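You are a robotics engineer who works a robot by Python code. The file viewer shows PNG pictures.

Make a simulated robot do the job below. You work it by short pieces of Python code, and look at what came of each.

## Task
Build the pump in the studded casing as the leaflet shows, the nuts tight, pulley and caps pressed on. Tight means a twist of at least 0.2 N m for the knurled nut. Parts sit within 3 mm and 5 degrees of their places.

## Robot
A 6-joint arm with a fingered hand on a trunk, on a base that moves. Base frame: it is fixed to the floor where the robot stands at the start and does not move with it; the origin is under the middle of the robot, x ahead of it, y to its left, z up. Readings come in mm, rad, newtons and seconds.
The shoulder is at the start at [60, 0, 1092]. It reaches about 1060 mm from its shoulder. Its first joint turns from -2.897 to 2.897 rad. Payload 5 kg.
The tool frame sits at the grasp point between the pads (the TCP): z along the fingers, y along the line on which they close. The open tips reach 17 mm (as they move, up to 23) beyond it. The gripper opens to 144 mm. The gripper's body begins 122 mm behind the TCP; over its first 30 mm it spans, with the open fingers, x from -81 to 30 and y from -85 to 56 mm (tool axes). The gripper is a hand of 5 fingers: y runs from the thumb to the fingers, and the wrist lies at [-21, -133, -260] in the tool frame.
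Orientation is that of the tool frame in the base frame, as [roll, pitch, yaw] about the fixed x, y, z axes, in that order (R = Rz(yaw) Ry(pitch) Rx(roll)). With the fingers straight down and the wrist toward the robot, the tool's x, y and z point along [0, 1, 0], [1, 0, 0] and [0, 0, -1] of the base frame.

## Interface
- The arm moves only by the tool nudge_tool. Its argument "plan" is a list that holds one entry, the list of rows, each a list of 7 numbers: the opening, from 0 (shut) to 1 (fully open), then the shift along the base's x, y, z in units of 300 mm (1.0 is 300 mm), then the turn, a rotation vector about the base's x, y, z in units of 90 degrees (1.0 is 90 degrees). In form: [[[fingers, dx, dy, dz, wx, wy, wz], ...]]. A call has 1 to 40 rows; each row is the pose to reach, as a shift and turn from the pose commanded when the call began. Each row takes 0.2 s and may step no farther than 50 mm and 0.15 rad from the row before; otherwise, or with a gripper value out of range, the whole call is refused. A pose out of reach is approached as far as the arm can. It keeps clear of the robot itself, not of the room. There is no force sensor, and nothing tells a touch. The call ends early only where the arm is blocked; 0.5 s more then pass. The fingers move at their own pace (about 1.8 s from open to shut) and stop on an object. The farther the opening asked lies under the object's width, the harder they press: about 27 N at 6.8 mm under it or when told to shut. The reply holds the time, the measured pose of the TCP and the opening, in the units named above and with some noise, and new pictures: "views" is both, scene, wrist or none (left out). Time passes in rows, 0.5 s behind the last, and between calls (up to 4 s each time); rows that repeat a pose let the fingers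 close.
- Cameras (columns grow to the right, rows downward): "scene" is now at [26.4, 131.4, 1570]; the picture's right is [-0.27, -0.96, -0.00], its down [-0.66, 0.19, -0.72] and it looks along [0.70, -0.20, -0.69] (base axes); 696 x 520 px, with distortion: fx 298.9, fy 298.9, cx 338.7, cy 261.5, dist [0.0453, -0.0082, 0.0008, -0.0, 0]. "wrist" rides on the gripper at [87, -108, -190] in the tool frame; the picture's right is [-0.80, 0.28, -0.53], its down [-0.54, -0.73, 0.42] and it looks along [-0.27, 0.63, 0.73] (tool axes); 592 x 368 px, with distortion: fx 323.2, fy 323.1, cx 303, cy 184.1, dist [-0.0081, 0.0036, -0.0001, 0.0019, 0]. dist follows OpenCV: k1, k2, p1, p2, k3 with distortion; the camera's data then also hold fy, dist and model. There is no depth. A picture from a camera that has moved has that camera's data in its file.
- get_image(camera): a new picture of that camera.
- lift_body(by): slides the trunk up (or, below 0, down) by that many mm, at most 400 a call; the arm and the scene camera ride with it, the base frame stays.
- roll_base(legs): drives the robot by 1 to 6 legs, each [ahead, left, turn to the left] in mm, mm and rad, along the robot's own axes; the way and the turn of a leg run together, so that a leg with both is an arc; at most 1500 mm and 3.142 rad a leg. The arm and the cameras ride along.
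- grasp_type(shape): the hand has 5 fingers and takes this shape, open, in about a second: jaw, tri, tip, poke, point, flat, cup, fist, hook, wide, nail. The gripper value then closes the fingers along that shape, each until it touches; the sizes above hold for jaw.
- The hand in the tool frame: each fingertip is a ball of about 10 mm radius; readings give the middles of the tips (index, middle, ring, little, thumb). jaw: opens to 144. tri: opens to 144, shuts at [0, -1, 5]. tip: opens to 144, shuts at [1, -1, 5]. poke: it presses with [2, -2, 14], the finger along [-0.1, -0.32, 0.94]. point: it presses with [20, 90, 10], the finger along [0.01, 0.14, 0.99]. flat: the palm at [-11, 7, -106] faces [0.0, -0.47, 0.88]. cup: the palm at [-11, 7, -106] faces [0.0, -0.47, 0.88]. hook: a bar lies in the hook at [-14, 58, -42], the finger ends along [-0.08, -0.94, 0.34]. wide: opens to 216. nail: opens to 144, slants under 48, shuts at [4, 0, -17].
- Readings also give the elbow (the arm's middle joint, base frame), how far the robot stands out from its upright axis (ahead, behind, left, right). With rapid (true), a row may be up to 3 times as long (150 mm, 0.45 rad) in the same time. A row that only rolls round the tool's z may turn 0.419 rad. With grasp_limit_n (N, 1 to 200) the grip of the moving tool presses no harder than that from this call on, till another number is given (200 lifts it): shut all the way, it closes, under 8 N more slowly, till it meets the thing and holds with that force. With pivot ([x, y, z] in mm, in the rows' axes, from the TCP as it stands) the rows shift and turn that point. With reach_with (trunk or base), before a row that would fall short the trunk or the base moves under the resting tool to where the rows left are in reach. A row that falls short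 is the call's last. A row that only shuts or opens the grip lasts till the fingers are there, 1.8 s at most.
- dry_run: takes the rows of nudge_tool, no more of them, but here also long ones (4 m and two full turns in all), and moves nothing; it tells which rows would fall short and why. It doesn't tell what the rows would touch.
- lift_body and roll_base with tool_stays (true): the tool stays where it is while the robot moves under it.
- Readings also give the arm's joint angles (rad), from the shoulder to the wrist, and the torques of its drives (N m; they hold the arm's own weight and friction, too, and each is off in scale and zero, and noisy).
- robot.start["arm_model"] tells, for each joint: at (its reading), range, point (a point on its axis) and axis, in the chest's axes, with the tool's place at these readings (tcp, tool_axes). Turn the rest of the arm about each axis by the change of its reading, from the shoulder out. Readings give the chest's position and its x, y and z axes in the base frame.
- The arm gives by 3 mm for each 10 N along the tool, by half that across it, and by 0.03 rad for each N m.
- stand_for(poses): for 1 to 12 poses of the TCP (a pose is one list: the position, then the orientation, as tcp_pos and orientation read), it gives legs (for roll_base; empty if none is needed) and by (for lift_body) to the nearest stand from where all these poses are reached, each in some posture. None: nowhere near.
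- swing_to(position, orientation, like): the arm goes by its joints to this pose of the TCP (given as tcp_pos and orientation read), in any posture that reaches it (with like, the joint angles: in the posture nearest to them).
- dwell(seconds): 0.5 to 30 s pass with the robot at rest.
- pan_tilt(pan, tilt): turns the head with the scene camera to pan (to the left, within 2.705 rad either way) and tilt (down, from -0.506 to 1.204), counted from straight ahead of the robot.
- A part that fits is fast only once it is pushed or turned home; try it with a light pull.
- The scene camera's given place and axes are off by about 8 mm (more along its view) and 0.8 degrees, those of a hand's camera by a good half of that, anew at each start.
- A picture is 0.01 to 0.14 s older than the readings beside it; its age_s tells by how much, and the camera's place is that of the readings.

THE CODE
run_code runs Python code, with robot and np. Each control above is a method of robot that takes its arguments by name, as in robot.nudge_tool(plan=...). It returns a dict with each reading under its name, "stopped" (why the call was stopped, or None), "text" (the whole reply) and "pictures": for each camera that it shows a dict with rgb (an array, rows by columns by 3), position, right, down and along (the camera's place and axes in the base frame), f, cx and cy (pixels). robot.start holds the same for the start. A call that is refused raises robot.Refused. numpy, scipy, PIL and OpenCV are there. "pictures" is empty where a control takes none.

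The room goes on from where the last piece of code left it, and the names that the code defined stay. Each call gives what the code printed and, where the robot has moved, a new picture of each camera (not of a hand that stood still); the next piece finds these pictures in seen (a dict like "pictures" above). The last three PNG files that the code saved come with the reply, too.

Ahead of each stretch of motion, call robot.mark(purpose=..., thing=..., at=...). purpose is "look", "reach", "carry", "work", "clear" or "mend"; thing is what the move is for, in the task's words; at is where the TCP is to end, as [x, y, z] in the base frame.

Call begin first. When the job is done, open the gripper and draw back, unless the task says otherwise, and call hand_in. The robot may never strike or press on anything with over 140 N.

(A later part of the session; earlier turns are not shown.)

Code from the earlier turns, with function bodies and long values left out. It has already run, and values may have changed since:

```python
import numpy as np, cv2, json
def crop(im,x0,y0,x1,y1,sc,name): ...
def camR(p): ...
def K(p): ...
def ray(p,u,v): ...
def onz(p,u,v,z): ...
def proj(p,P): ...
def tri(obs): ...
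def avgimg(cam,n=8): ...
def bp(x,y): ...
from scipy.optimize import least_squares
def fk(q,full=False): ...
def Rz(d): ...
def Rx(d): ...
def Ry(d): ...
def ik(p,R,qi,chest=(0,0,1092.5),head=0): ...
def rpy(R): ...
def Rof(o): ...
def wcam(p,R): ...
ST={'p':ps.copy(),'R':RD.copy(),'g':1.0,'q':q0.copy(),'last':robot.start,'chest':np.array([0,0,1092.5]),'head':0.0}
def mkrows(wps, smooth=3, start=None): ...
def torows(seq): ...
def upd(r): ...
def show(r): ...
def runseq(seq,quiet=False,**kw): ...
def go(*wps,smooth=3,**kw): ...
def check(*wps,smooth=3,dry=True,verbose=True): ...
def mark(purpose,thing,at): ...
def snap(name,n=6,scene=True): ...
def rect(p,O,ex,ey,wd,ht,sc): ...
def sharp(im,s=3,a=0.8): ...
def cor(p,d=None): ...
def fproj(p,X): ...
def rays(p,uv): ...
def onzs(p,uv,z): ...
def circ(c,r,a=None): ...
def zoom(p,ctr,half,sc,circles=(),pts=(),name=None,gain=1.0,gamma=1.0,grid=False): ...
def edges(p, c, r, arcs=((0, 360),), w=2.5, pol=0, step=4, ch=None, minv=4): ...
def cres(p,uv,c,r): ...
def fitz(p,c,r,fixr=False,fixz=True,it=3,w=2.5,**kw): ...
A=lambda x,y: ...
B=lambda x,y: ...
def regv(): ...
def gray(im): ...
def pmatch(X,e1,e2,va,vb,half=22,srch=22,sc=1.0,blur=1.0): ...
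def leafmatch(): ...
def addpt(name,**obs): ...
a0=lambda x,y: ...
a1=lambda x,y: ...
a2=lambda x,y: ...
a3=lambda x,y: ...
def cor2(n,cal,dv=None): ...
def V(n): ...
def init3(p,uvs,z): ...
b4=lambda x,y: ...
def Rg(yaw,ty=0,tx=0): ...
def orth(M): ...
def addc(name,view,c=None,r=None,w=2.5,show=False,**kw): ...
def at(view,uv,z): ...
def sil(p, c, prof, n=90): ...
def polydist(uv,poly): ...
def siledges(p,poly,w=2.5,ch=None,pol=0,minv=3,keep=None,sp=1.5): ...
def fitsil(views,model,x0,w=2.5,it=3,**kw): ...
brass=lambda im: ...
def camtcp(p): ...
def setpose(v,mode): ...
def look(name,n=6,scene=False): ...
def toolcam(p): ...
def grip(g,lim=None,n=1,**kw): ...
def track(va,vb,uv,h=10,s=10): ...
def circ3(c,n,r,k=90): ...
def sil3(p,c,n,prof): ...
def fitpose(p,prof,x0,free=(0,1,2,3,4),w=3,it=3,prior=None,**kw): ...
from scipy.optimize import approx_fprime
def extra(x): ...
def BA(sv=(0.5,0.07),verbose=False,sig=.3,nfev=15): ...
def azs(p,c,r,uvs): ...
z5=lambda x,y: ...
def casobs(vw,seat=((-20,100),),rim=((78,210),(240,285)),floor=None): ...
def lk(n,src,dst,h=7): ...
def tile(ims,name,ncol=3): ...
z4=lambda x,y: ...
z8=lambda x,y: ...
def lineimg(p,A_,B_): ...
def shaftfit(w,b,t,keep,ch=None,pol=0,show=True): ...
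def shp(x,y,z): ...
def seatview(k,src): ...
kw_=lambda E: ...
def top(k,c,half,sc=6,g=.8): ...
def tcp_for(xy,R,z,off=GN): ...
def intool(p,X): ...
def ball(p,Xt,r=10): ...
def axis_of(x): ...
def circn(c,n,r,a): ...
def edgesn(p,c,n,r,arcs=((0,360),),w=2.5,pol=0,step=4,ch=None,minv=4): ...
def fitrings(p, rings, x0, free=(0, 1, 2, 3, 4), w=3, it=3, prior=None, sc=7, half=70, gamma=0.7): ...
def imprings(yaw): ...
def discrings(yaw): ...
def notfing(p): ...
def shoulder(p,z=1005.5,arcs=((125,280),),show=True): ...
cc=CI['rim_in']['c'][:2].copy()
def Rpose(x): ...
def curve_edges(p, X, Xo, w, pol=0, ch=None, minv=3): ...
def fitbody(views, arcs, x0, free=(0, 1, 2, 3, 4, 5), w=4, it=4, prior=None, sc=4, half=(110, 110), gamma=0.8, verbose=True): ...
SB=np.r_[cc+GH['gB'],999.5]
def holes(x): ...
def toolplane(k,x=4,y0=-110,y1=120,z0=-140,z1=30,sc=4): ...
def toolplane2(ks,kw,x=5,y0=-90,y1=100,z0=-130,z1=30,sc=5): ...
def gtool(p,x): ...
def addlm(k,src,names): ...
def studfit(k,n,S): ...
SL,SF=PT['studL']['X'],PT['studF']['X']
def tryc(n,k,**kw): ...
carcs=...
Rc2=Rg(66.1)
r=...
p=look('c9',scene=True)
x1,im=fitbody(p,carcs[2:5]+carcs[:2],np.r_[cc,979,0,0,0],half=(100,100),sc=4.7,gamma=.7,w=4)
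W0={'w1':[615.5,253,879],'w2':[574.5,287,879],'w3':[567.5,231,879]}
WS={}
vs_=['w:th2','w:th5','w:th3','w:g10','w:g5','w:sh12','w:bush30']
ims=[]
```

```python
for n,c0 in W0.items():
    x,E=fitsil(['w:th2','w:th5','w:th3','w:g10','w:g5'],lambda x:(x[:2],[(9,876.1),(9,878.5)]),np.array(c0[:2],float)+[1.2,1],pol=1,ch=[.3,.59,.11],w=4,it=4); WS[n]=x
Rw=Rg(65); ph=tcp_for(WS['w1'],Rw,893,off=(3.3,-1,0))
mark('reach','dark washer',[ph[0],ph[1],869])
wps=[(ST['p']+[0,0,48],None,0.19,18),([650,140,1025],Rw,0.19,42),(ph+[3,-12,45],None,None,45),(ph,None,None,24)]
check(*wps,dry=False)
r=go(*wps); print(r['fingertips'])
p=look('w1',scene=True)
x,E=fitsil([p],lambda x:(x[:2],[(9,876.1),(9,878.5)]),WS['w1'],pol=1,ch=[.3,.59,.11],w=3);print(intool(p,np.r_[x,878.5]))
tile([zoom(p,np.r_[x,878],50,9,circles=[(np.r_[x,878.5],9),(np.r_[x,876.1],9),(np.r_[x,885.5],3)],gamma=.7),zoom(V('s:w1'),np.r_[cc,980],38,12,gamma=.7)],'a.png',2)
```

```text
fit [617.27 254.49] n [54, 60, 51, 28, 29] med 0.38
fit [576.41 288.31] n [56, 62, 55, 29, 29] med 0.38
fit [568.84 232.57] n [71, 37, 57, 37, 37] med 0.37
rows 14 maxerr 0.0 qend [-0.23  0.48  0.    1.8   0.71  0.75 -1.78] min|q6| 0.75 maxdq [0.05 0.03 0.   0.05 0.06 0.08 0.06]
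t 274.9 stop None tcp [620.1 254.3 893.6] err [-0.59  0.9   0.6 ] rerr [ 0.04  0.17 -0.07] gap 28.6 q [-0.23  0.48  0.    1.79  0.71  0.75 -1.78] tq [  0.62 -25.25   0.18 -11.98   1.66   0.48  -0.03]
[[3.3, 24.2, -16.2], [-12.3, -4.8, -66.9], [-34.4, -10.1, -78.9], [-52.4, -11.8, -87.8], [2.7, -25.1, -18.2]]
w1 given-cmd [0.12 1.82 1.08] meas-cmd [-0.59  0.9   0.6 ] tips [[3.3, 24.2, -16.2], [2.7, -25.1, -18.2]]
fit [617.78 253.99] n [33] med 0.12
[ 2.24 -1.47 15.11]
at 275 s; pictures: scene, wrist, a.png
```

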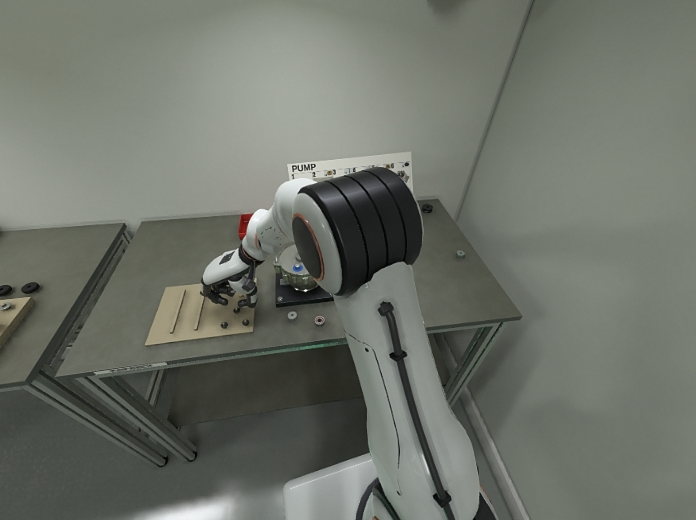

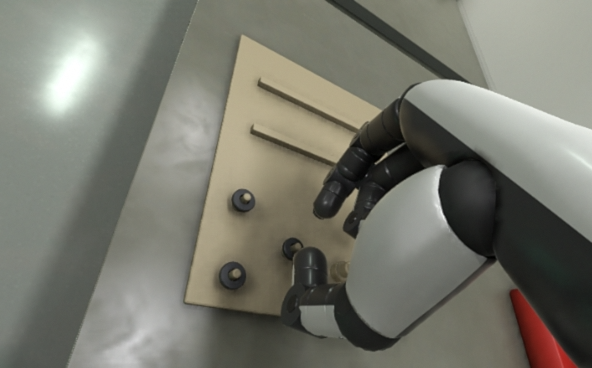

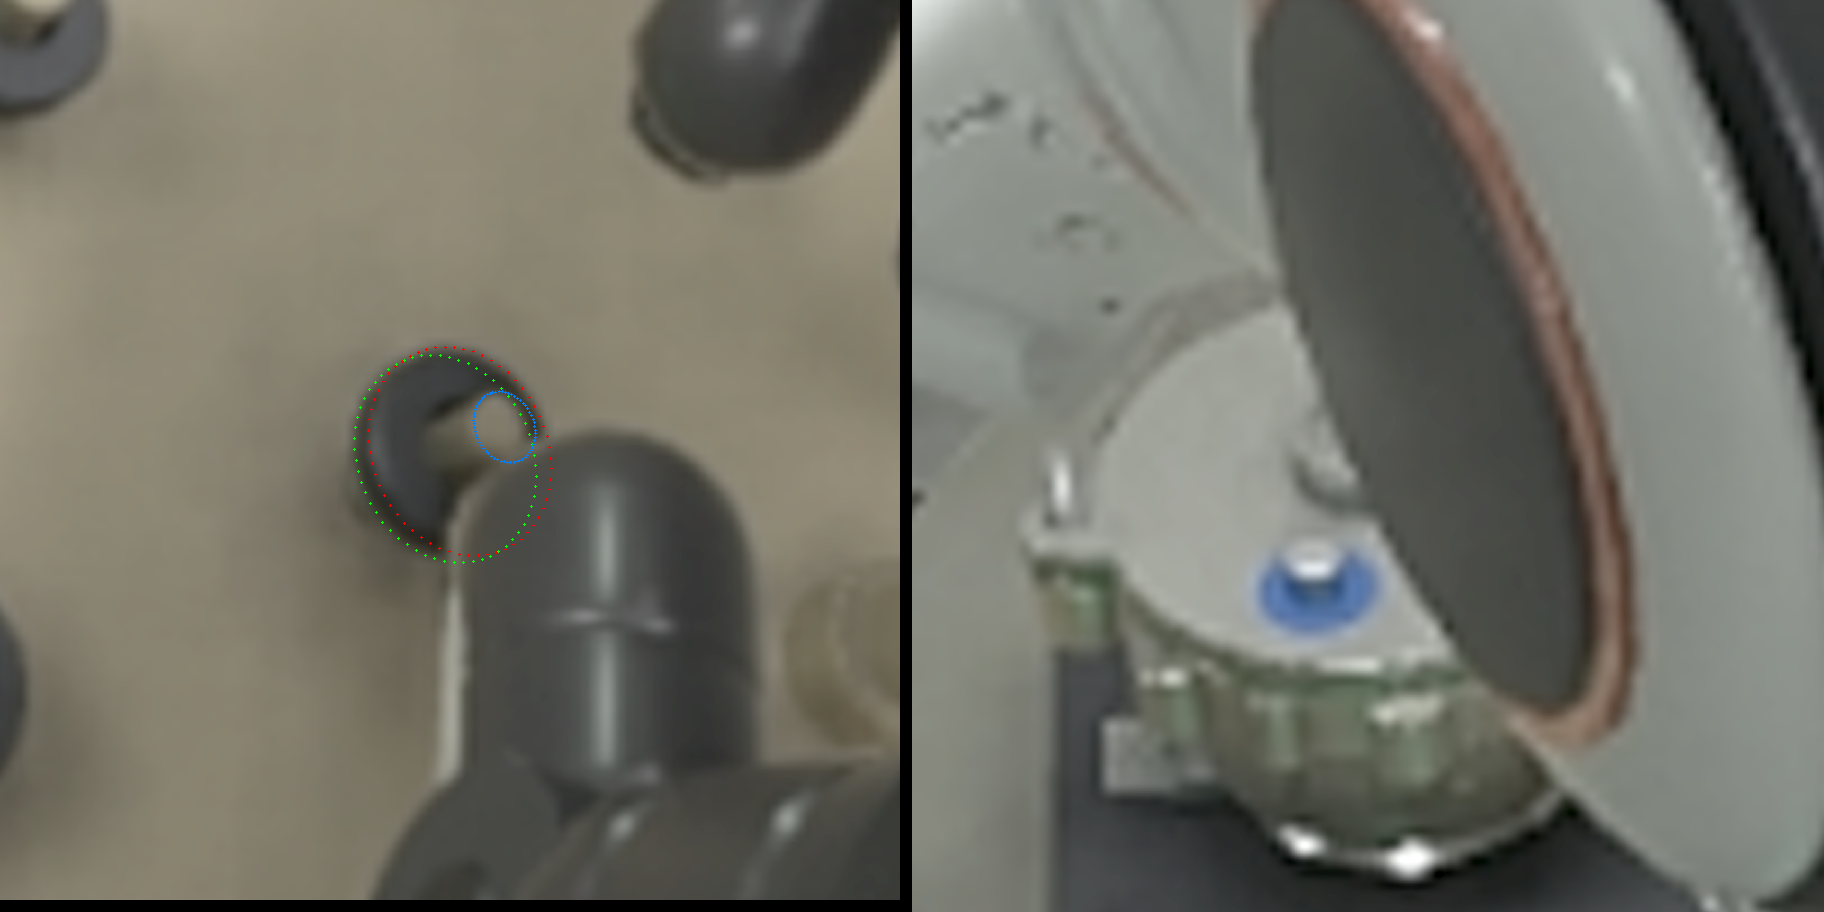

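```python
pg=ST['p']+Rw@np.array([-1.0,-0.3,0]); pg[2]=869.0
r=go((pg+[0,0,5],None,0.18,10),(pg,None,0.175,4),smooth=1)
r=runseq([(pg,Rw,0.0)]*5,grasp_limit_n=5); print(r['fingertips'])
p=look('w2a')
mark('carry','dark washer',[SL[0],SL[1],980])
r=go((pg+[0,0,16],None,None,4),smooth=1); print(r['fingertips'])
p2=look('w2')
GW=np.array([3.6,-1.5,-9.5])
tile([zoom(w,w['tp']+w['tR']@GW,35,12,circles=[(w['tp']+w['tR']@GW,9),(w['tp']+w['tR']@(GW+[0,0,2.4]),9),(w['tp']+w['tR']@GW,3.8)],gamma=.6) for w in (p,p2)],'a.png',2)
```

```text
t 276.0 stop None tcp [619.6 253.2 869.3] err [-1.87  0.5   0.3 ] rerr [ 0.16  0.12 -0.07] gap 25.2 q [-0.23  0.52  0.    1.8   0.78  0.72 -1.84] tq [ -0.17 -25.58   0.38 -11.32   1.61   0.58  -0.03]
t 278.1 stop None tcp [621.4 254.1 870.3] err [-0.07  1.4   1.3 ] rerr [ 0.16  0.12 -0.07] gap 8.5 q [-0.23  0.52  0.    1.8   0.78  0.72 -1.84] tq [  0.12 -24.93   0.19 -11.92   1.45   0.82   0.01]
[[4.9, 12.8, -16.0], [-11.5, -4.6, -80.0], [-35.0, -9.4, -89.9], [-52.2, -9.0, -97.8], [3.1, -17.8, -17.5]]
w2a given-cmd [ 0.15  0.87 -0.23] meas-cmd [-0.07  1.4   1.3 ] tips [[4.9, 12.8, -16.0], [3.1, -17.8, -17.5]]
t 279.3 stop None tcp [620.1 252.9 884.9] err [-1.37  0.2  -0.1 ] rerr [ 0.16  0.12 -0.07] gap 8.8 q [-0.23  0.49  0.    1.79  0.74  0.74 -1.8 ] tq [  0.05 -25.14   0.31 -12.21   1.4    0.75   0.05]
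[[4.9, 12.8, -16.0], [-12.1, -3.8, -81.4], [-35.9, -8.3, -91.6], [-51.7, -8.0, -98.3], [3.1, -17.8, -17.5]]
w2 given-cmd [-0.18  1.94  0.05] meas-cmd [-1.37  0.2  -0.1 ] tips [[4.9, 12.8, -16.0], [3.1, -17.8, -17.5]]
at 279 s; pictures: scene, wrist, a.png
```

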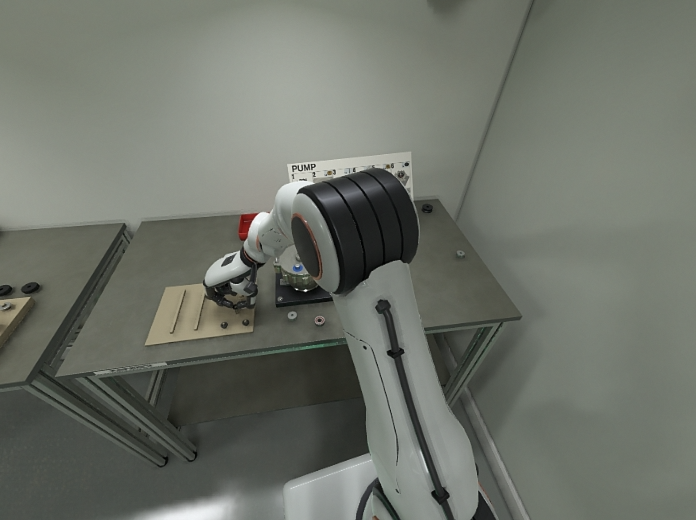

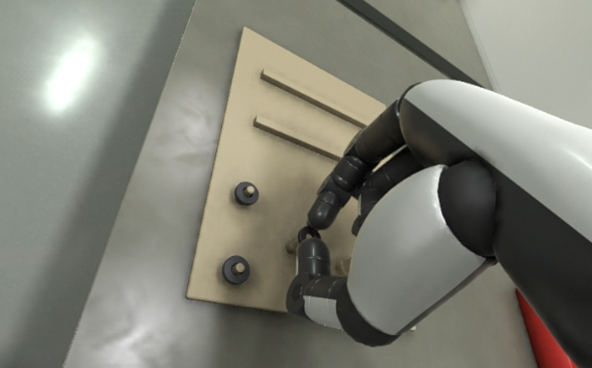

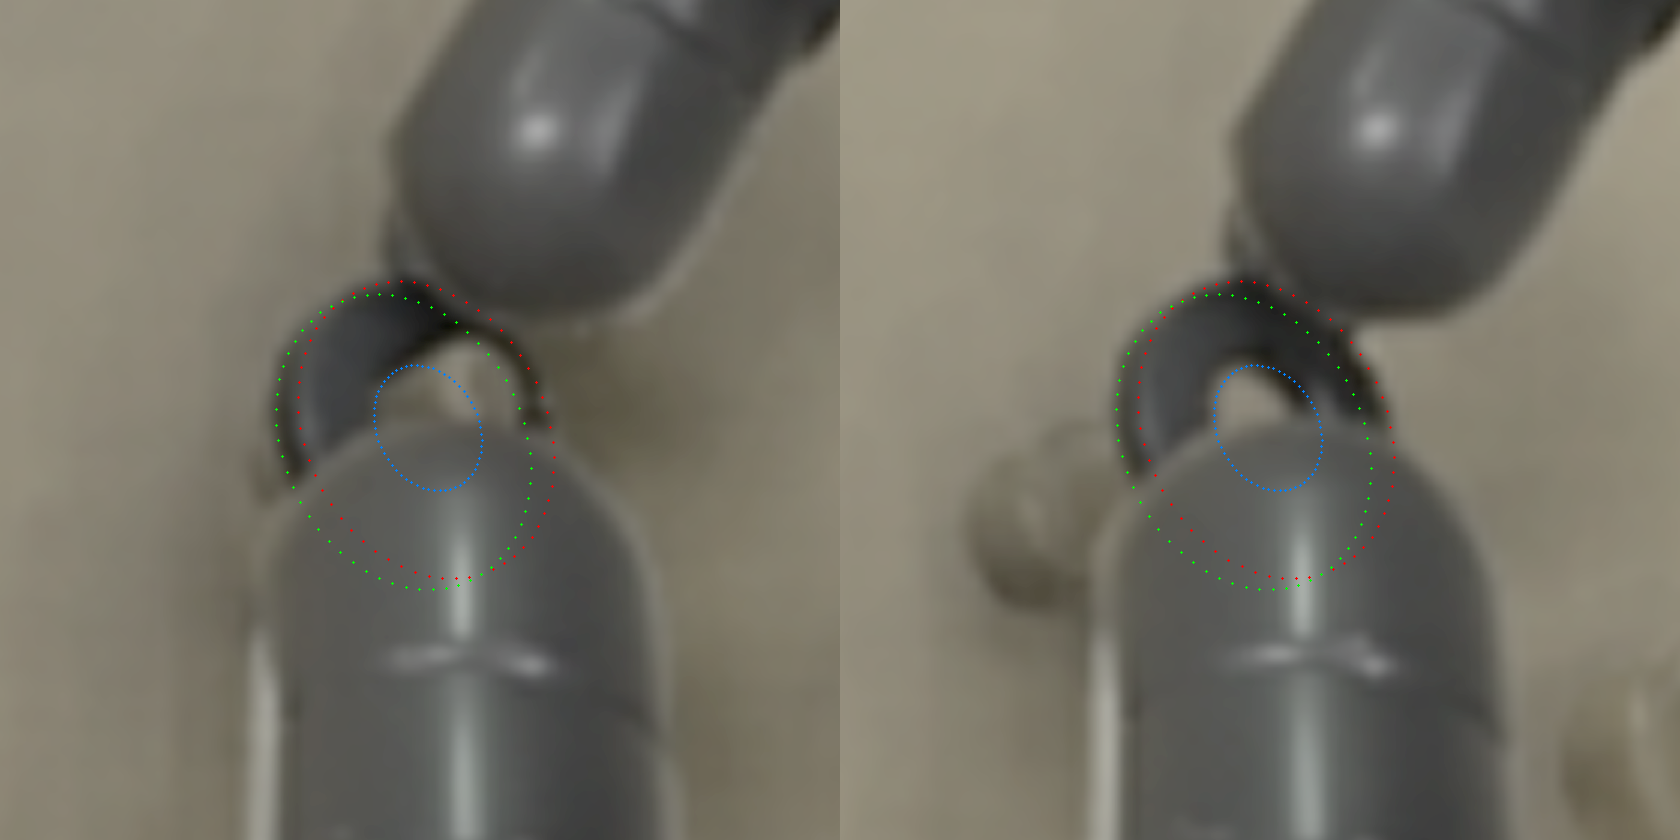

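```python
GW=np.array([3.8,-1.3,-9.5]); Rw=Rg(50)
ph=tcp_for(SL[:2],Rw,998.5,off=GW)+[0.3,0,0]
wps=[(ST['p']+[2,-2,40],None,None,25),([648,205,1005],Rg(56),None,40),(ph+[-4,12,10],Rw,None,34),(ph,None,None,12)]
r=go(*wps); print(r['fingertips'])
p=look('w3',scene=True)
def washfit(p,G=None,ch=[.3,.59,.11]):
    G=GW if G is None else G;X=p['tp']+p['tR']@G
    ct=fproj(p,p['tp']+p['tR']@(p['tips'][4]+[0,0,-3]));ci=fproj(p,p['tp']+p['tR']@(p['tips'][0]+[0,0,-3]))
    x,E=fitpose(p,[(9,0),(9,-2.4)],np.r_[X,0,0],free=(0,1),keep=lambda E:(np.linalg.norm(E-ct,axis=1)>19)&(np.linalg.norm(E-ci,axis=1)>16),ch=ch,pol=1,w=2.5);print('washer in tool',intool(p,x[:3]));return x,E
x,E=washfit(p)
def studfit2(p,S,lo=16,hi=5,ch=None):
    E=siledges(p,sil(p,S[:2],[(3,S[2]-lo-4),(3,S[2]-.8),(2.2,S[2])]),w=2,sp=.8,ch=ch)
    a,b=fproj(p,S-[0,0,lo]),fproj(p,S-[0,0,hi]);t=(E-a)@(b-a)/((b-a)@(b-a));E=E[(t>0)&(t<1)]
    v=S[:2]-p['position'][:2];v/=np.linalg.norm(v);n=np.array([-v[1],v[0]])
    fn=lambda y:polydist(E,sil(p,S[:2]+n*y[0],[(3,S[2]-lo-6),(3,S[2]+3)]))
    s=least_squares(fn,[0.01],loss='cauchy',f_scale=.3,jac=lambda y:approx_fprime(y,fn,1e-3)[:,None] if False else np.atleast_2d(approx_fprime(y,fn,1e-3)).reshape(len(E),1));print('stud lateral',s.x,len(E),n);return S[:2]+n*s.x[0]
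print(x[:2]-SL[:2])
zoom(p,SL,40,12,circles=[(x[:3],9),(x[:3]-[0,0,2.4],9),(SL,2.2),(SL-[0,0,19.7],4.3),(SL-[0,0,10],3)],pts=list(E),gamma=.6,name='a.png');
```

```text
t 281.9 stop None tcp [675.6 118.3 997.5] err [-0.65 -0.08 -1.  ] rerr [-0.27  0.   -0.08] gap 8.9 q [-0.01  0.36  0.    1.68  0.46  0.91 -1.53] tq [  0.14 -24.28   0.19 -13.56   1.65  -0.03   0.07]
[[4.9, 12.8, -16.0], [-12.1, -3.8, -81.4], [-35.9, -6.5, -90.0], [-51.7, -8.0, -98.3], [3.1, -17.8, -17.5]]
w3 given-cmd [0.16 0.66 1.44] meas-cmd [-0.65 -0.08 -1.  ] tips [[4.9, 12.8, -16.0], [3.1, -17.8, -17.5]]
pose [ 672.13  120.39 1007.98    0.      0.  ] n 19 med 0.12
washer in tool [ 4.13 -1.1  -9.5 ]
[-0.07 -0.04]
at 282 s; pictures: scene, wrist, a.png
```

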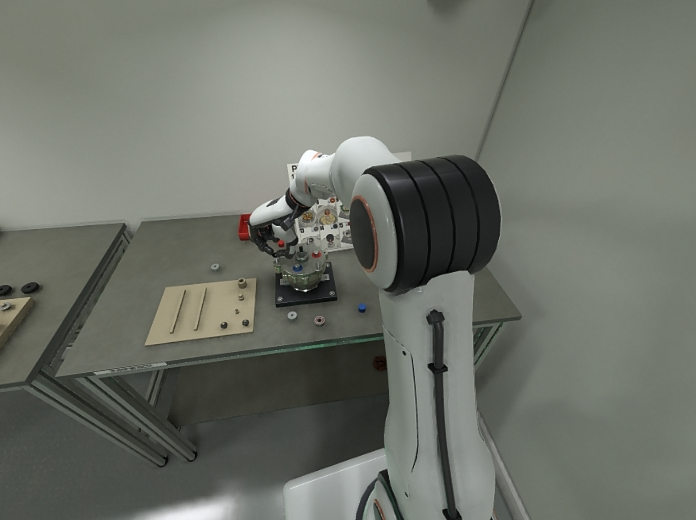

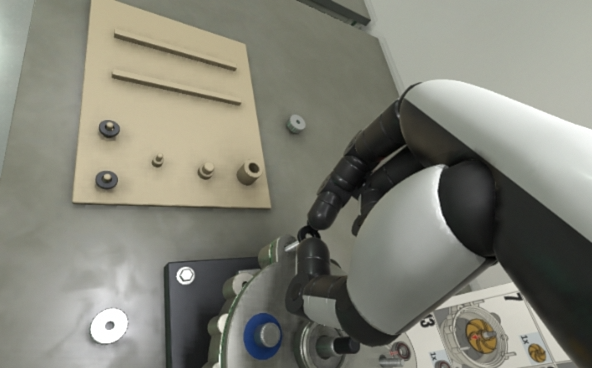

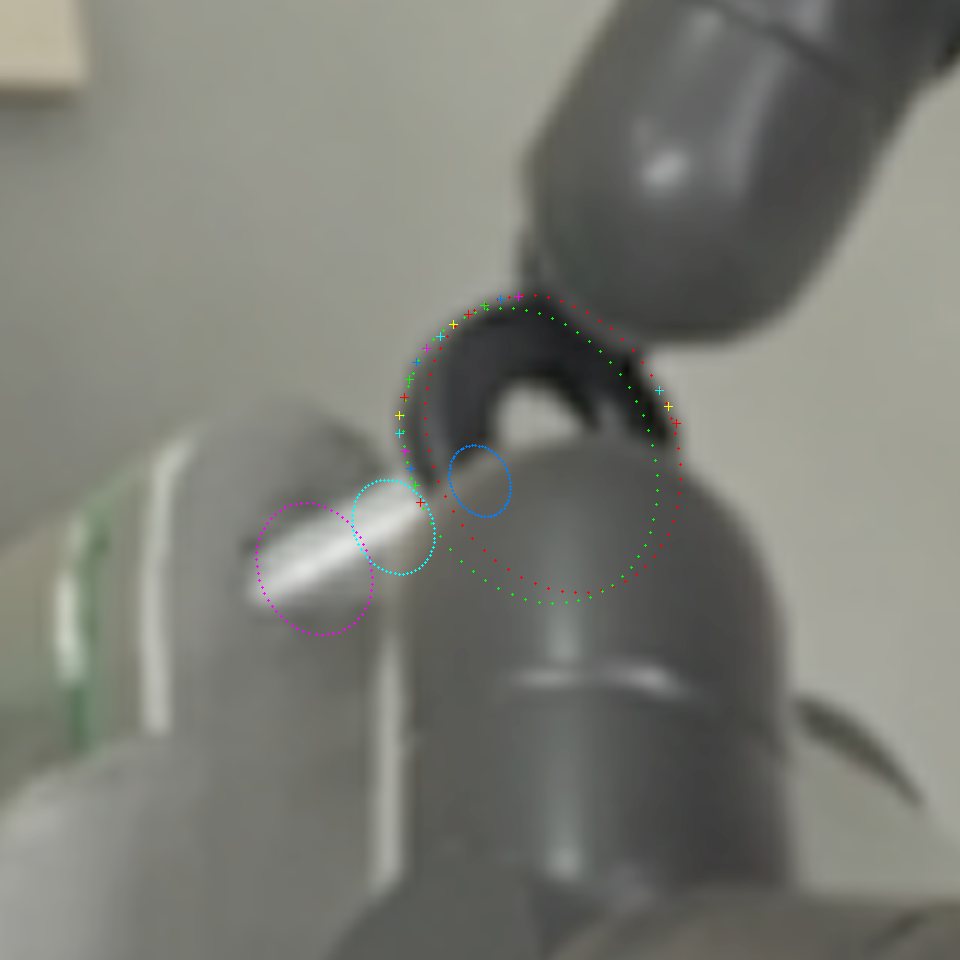

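```python
p0=ST['p'].copy()
r=go((p0+[0,0,-12],None,None,3),(p0+[0,0,-21],None,None,4.5),smooth=1); print(r['fingertips'])
p=look('w4'); im0=zoom(p,SL-[0,0,12],40,11,gamma=.6)
tile([im0],'a.png',1)
```

```text
t 283.5 stop None tcp [676.6 118.4 977.2] err [ 0.35  0.02 -0.3 ] rerr [-0.27  0.   -0.08] gap 9.1 q [-0.01  0.38  0.    1.7   0.5   0.87 -1.56] tq [ -0.06 -24.74   0.26 -13.23   1.79  -0.15  -0.03]
[[4.9, 12.8, -16.0], [-12.1, -3.8, -81.4], [-35.9, -6.5, -90.0], [-51.7, -8.0, -98.3], [3.1, -17.8, -17.5]]
w4 given-cmd [ 0.8  -1.13 -0.03] meas-cmd [ 0.35  0.02 -0.3 ] tips [[4.9, 12.8, -16.0], [3.1, -17.8, -17.5]]
at 283 s; pictures: scene, wrist, a.png
```

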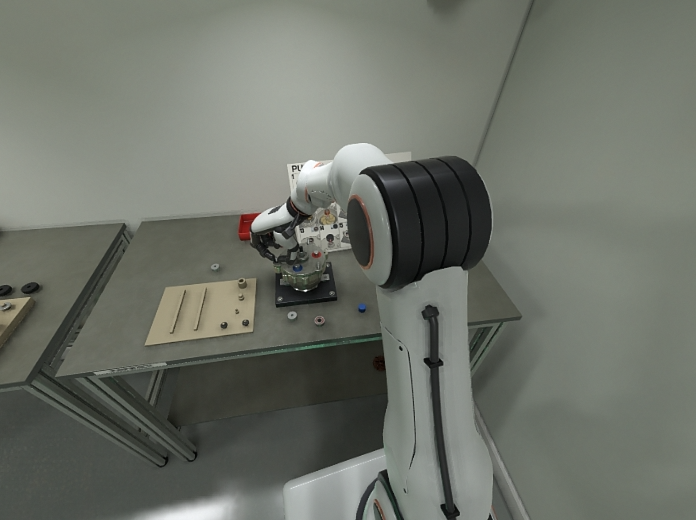

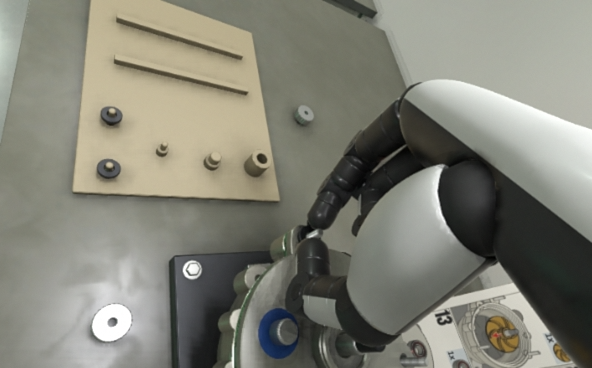

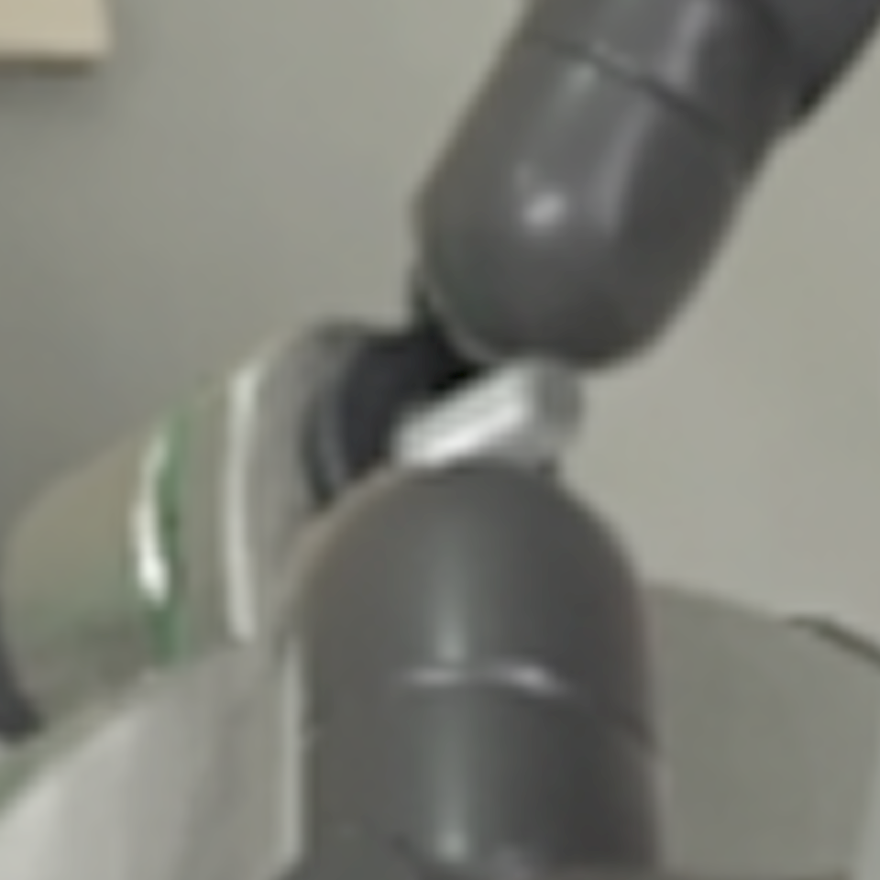

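```python
def release_and_go(g,wps,smooth=3):
    seq=[(ST['p'],ST['R'],g)]+mkrows(wps,smooth,start=(ST['p'],ST['R'],g))
    return runseq(seq,grasp_limit_n=200)
mark('clear','dark washer',ST['p']+[0,0,32])
r=release_and_go(0.185,[(ST['p']+[0,0,32],None,None,16)],smooth=1)
p=look('w5'); im0=zoom(p,SL-[0,0,12],40,11,circles=[(np.r_[SL[:2],982.4],9)],gamma=.6)
Rw=Rg(42); ph=tcp_for(WS['w2'],Rw,890,off=(3.4,-1.2,0))+[0.6,0,0]
mark('reach','dark washer',[ph[0],ph[1],869])
r=go(([630,205,1000],Rg(46),None,45),(ph+[8,-14,42],Rw,None,45),(ph,None,None,24))
p=look('w6')
x,E=fitsil([p],lambda x:(x[:2],[(9,876.1),(9,878.5)]),WS['w2'],pol=1,ch=[.3,.59,.11],w=3);off=intool(p,np.r_[x,878.5]);print(off,x-WS['w2'])
tile([im0,zoom(p,np.r_[x,878],40,11,circles=[(np.r_[x,878.5],9),(np.r_[x,876.1],9),(np.r_[x,885.5],3)],gamma=.7)],'a.png',2)
```

```text
t 285.3 stop None tcp [ 676.1  118.3 1009. ] err [-0.15 -0.08 -0.5 ] rerr [-0.34 -0.09 -0.08] gap 26.6 q [-0.01  0.35  0.    1.67  0.44  0.93 -1.52] tq [  0.41 -23.33   0.21 -13.73   1.74  -0.07   0.06]
w5 given-cmd [ 0.72  0.04 -0.59] meas-cmd [-0.15 -0.08 -0.5 ] tips [[4.5, 23.9, -14.5], [3.7, -24.8, -17.6]]
t 287.8 stop None tcp [578.9 287.1 889.3] err [-1.27  1.12 -0.7 ] rerr [-0.31  0.   -0.33] gap 26.6 q [-0.4   0.33  0.    2.03  0.8   0.29 -1.2 ] tq [  0.45 -21.79   0.39 -11.68   0.58  -1.22   0.  ]
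w6 given-cmd [-0.4   0.31 -0.09] meas-cmd [-1.27  1.12 -0.7 ] tips [[4.5, 23.9, -14.5], [3.7, -24.8, -17.6]]
fit [576.49 288.51] n [35] med 0.01
[ 3.45 -0.92 11.15] [0.09 0.2 ]
at 288 s; pictures: scene, wrist, a.png
```

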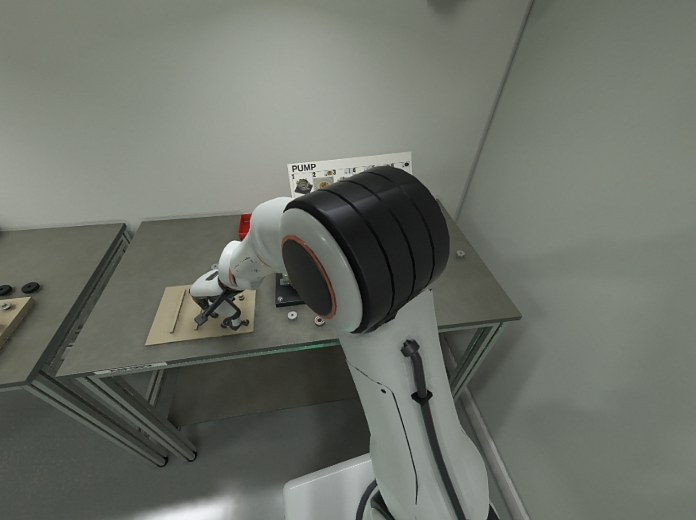

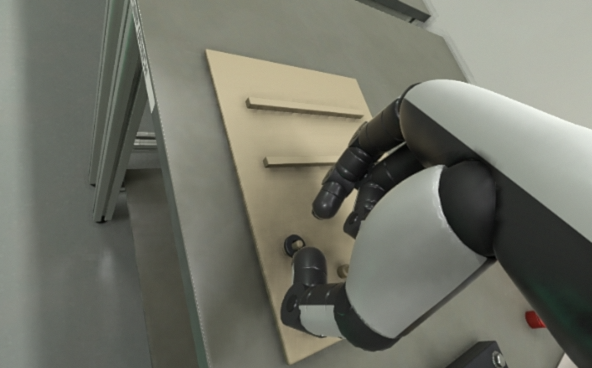

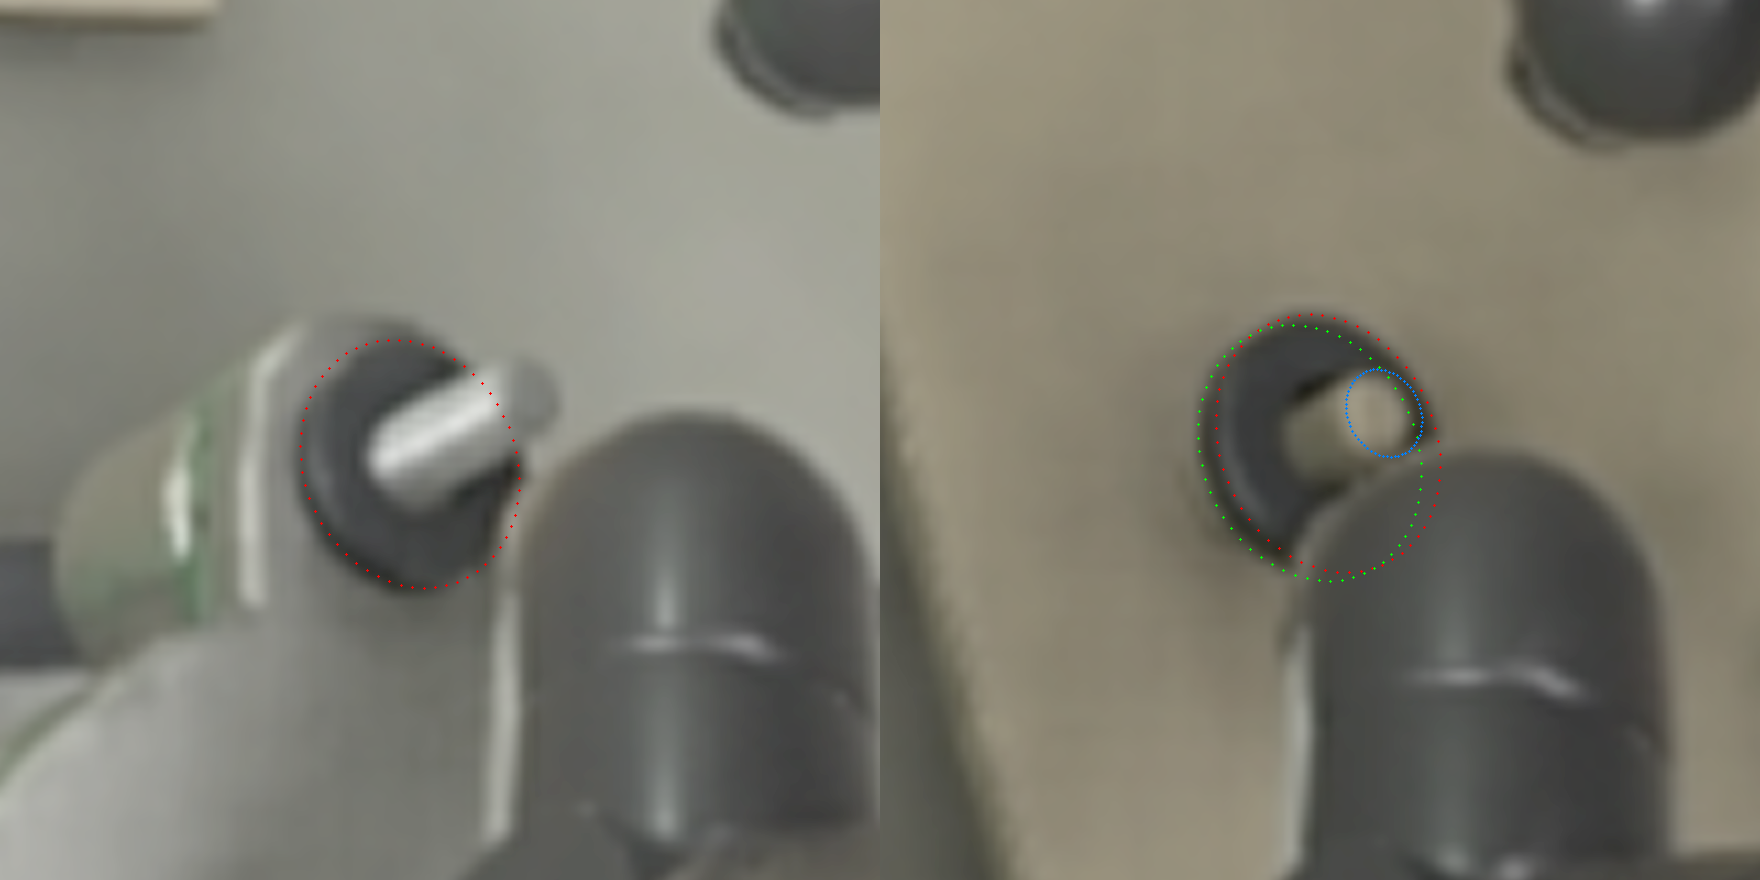

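```python
def pickwasher(off,S,name):
    pg=ST['p']+ST['R']@np.array([off[0]-3.4,off[1]+1.2,0])*0.8; pg[2]=869.2
    r=go((pg+[0,0,5],None,0.18,9),(pg,None,0.175,4),smooth=1)
    r=runseq([(pg,ST['R'],0.0)]*4,grasp_limit_n=5); print(r['fingertips'])
    mark('carry','dark washer',[S[0],S[1],978])
    r=go((pg+[0,0,16],None,None,4),smooth=1); print(r['fingertips'])
    p=look(name);x,E=washfit(p)
    zoom(p,x[:3],35,12,circles=[(x[:3],9),(x[:3]-[0,0,2.4],9),(x[:3],3.8)],pts=list(E),gamma=.6,name='a.png');return intool(p,x[:3])
G2=pickwasher(off,SB,'w7')
```

```text
t 289.0 stop None tcp [579.1 286.5 868.2] err [-1.21  0.33 -1.  ] rerr [-0.3   0.08 -0.33] gap 26.0 q [-0.4   0.37  0.    2.03  0.96  0.26 -1.35] tq [ -0.04 -23.11   0.19 -11.52   0.61  -0.78   0.  ]
t 290.8 stop None tcp [579.2 286.6 868.7] err [-1.11  0.43 -0.5 ] rerr [-0.31  0.   -0.33] gap 7.5 q [-0.4   0.37  0.    2.03  0.96  0.26 -1.35] tq [  0.28 -22.14   0.24 -11.48   0.44  -0.63  -0.05]
[[4.3, 13.2, -15.0], [-12.3, -5.0, -75.7], [-34.6, -9.2, -86.2], [-51.4, -9.8, -93.1], [3.2, -19.1, -17.9]]
t 291.9 stop None tcp [579.3 287.8 884.8] err [-1.01  1.63 -0.4 ] rerr [-0.31  0.   -0.33] gap 7.4 q [-0.4   0.34  0.    2.03  0.84  0.28 -1.24] tq [  0.34 -21.57   0.32 -12.39   0.6   -0.9   -0.03]
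[[4.3, 13.2, -15.0], [-12.3, -5.0, -75.7], [-34.6, -9.2, -86.2], [-51.4, -9.8, -93.1], [3.2, -19.1, -17.9]]
w7 given-cmd [ 0.8   0.74 -0.4 ] meas-cmd [-1.01  1.63 -0.4 ] tips [[4.3, 13.2, -15.0], [3.2, -19.1, -17.9]]
pose [576.05 288.1  894.39   0.     0.  ] n 21 med 0.11
washer in tool [ 3.39 -2.4  -9.5 ]
at 292 s; pictures: scene, wrist, a.png
```

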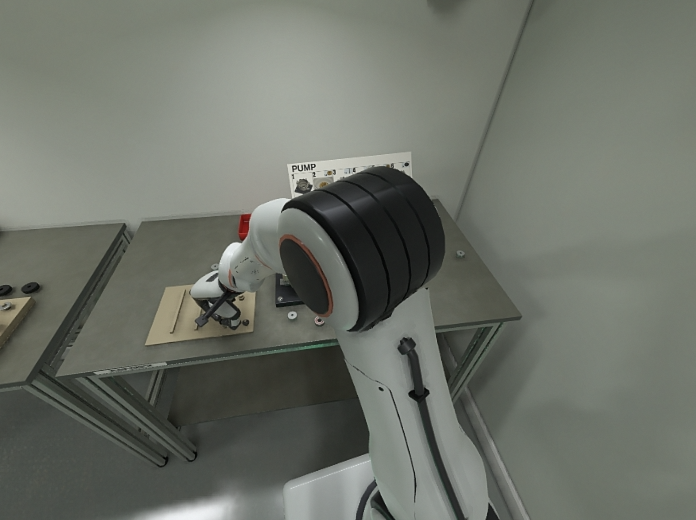

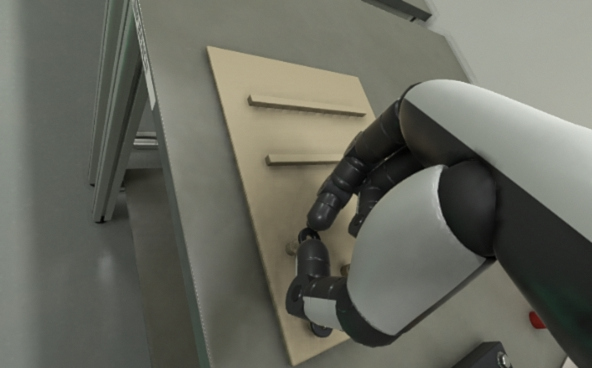

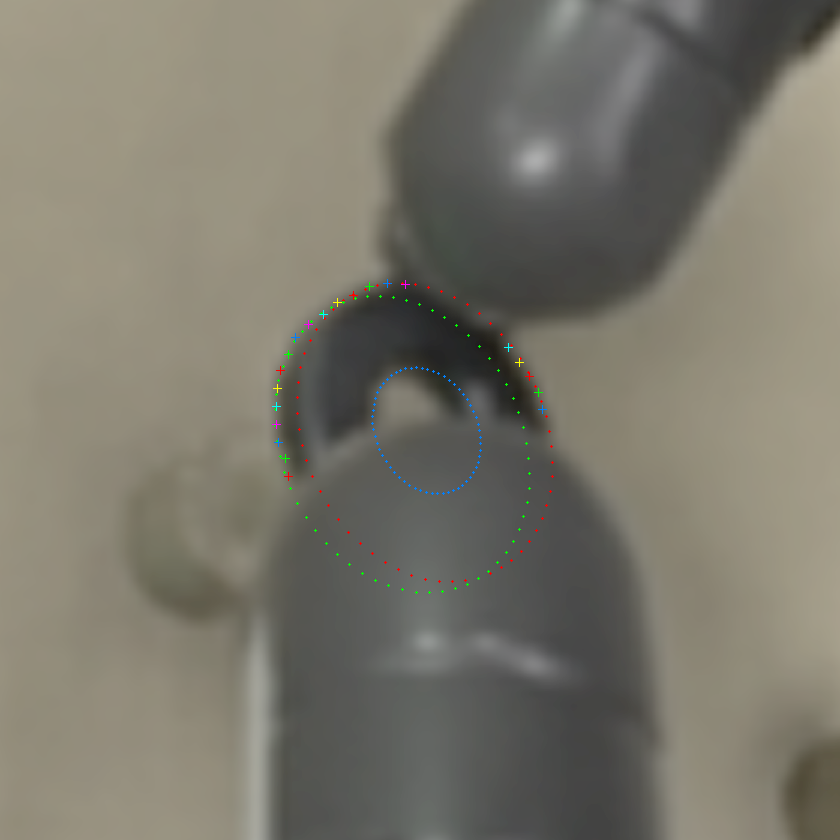

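```python
Rw=Rg(60); ph=tcp_for(SB[:2],Rw,998.3,off=G2)+[0.4,0,0]
wps=[(ST['p']+[4,-4,45],None,None,28),([640,175,1025],Rg(52),None,44),(ph+[-18,32,32],Rw,None,42),(ph+[0,0,12],None,None,22),(ph,None,None,10)]
check(*wps,dry=False)
r=go(*wps); print(r['fingertips'])
p=look('w8',scene=True); x,E=washfit(p,G2); print(x[:2]-SB[:2])
zoom(p,SB,40,12,circles=[(x[:3],9),(x[:3]-[0,0,2.4],9),(SB,2.2),(SB-[0,0,19.5],4.3),(SB-[0,0,10],3)],pts=list(E),gamma=.6,name='a.png');
```

```text
rows 16 maxerr 0.0 qend [ 0.17  0.6   0.    1.32  0.34  1.28 -1.87] min|q6| 0.31 maxdq [0.07 0.07 0.   0.1  0.09 0.13 0.1 ]
t 295.5 stop None tcp [730.3  19.9 998.6] err [0.14 1.22 0.3 ] rerr [ 0.16 -0.03 -0.34] gap 6.3 q [ 0.17  0.59  0.    1.33  0.34  1.27 -1.86] tq [ -0.03 -28.53   0.42 -13.07   2.3    0.7    0.03]
[[4.7, 11.8, -15.3], [-12.3, -4.8, -76.9], [-35.1, -8.6, -87.0], [-51.3, -9.5, -95.8], [4.0, -17.5, -16.9]]
w8 given-cmd [0.43 0.49 0.91] meas-cmd [0.14 1.22 0.3 ] tips [[4.7, 11.8, -15.3], [4.0, -17.5, -16.9]]
pose [ 726.2    21.61 1008.21    0.      0.  ] n 14 med 0.12
washer in tool [ 4.72 -0.15 -9.49]
[0.58 2.7 ]
at 296 s; pictures: scene, wrist, a.png
```

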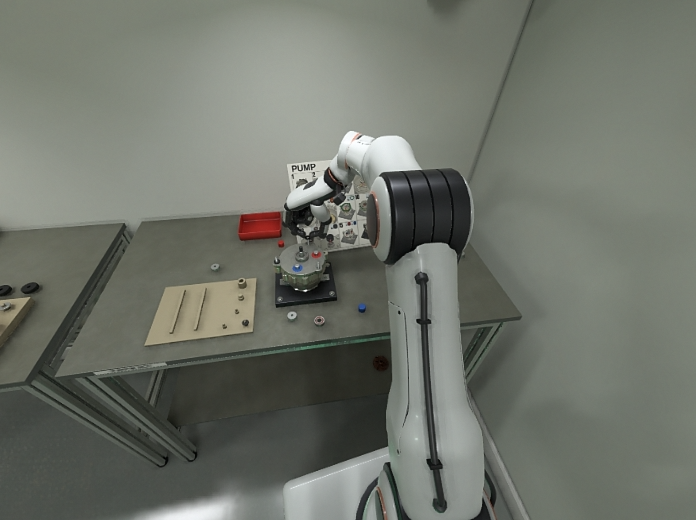

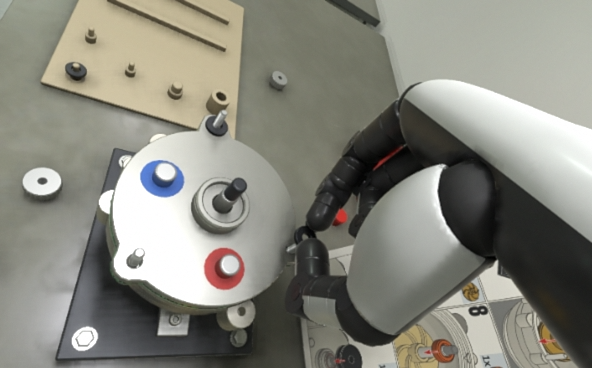

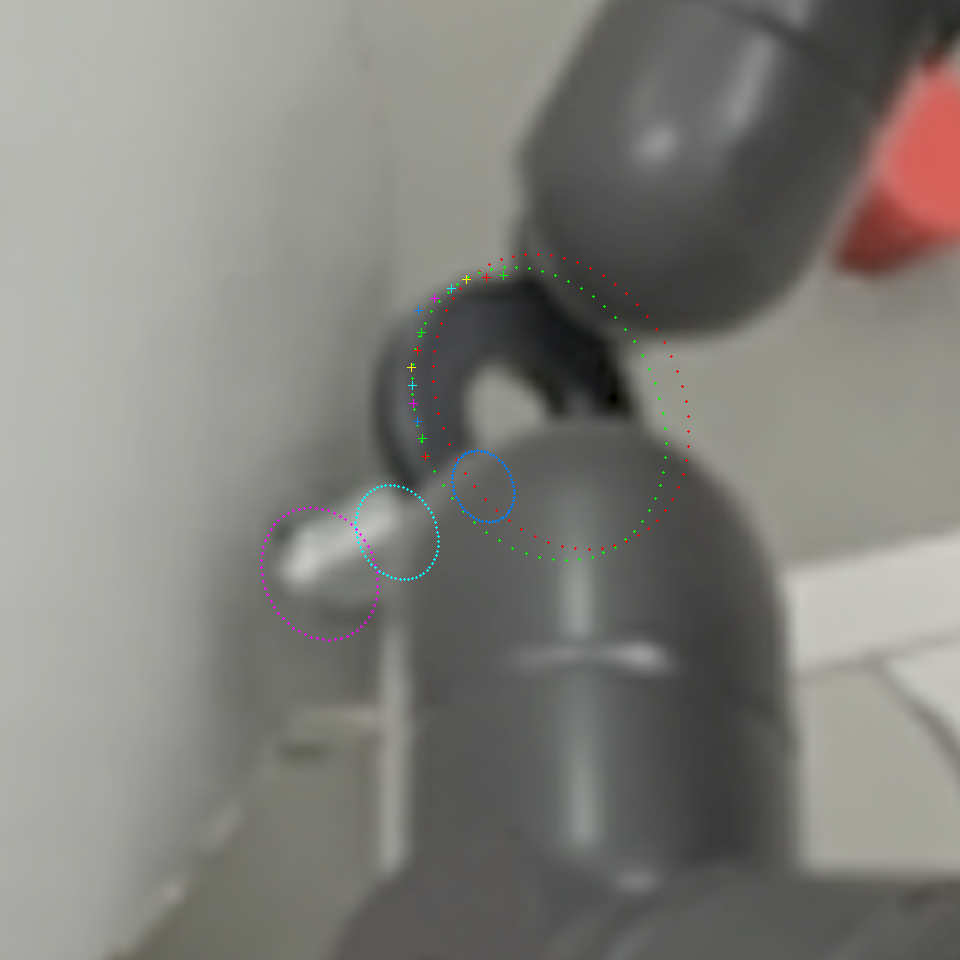

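```python
p=V('w:w8')
x,E=washfit(p,np.array([6.5,-1.5,-9.5]))
print(x, SB, x[:2]-SB[:2])
zoom(p,x[:3],45,10,circles=[(x[:3],9),(x[:3]-[0,0,2.4],9),(x[:3],3.8)],pts=list(E)+[SB],gamma=.6,name='a.png')
zoom(p,x[:3],45,10,gamma=.6,name='b.png')
```

```text
pose [ 723.12   20.17 1008.22    0.      0.  ] n 20 med 0.13
washer in tool [ 6.66 -2.95 -9.5 ]
[ 723.12   20.17 1008.22    0.      0.  ] [725.63  18.9  999.5 ] [-2.51  1.26]
at 296 s; pictures: a.png, b.png
```

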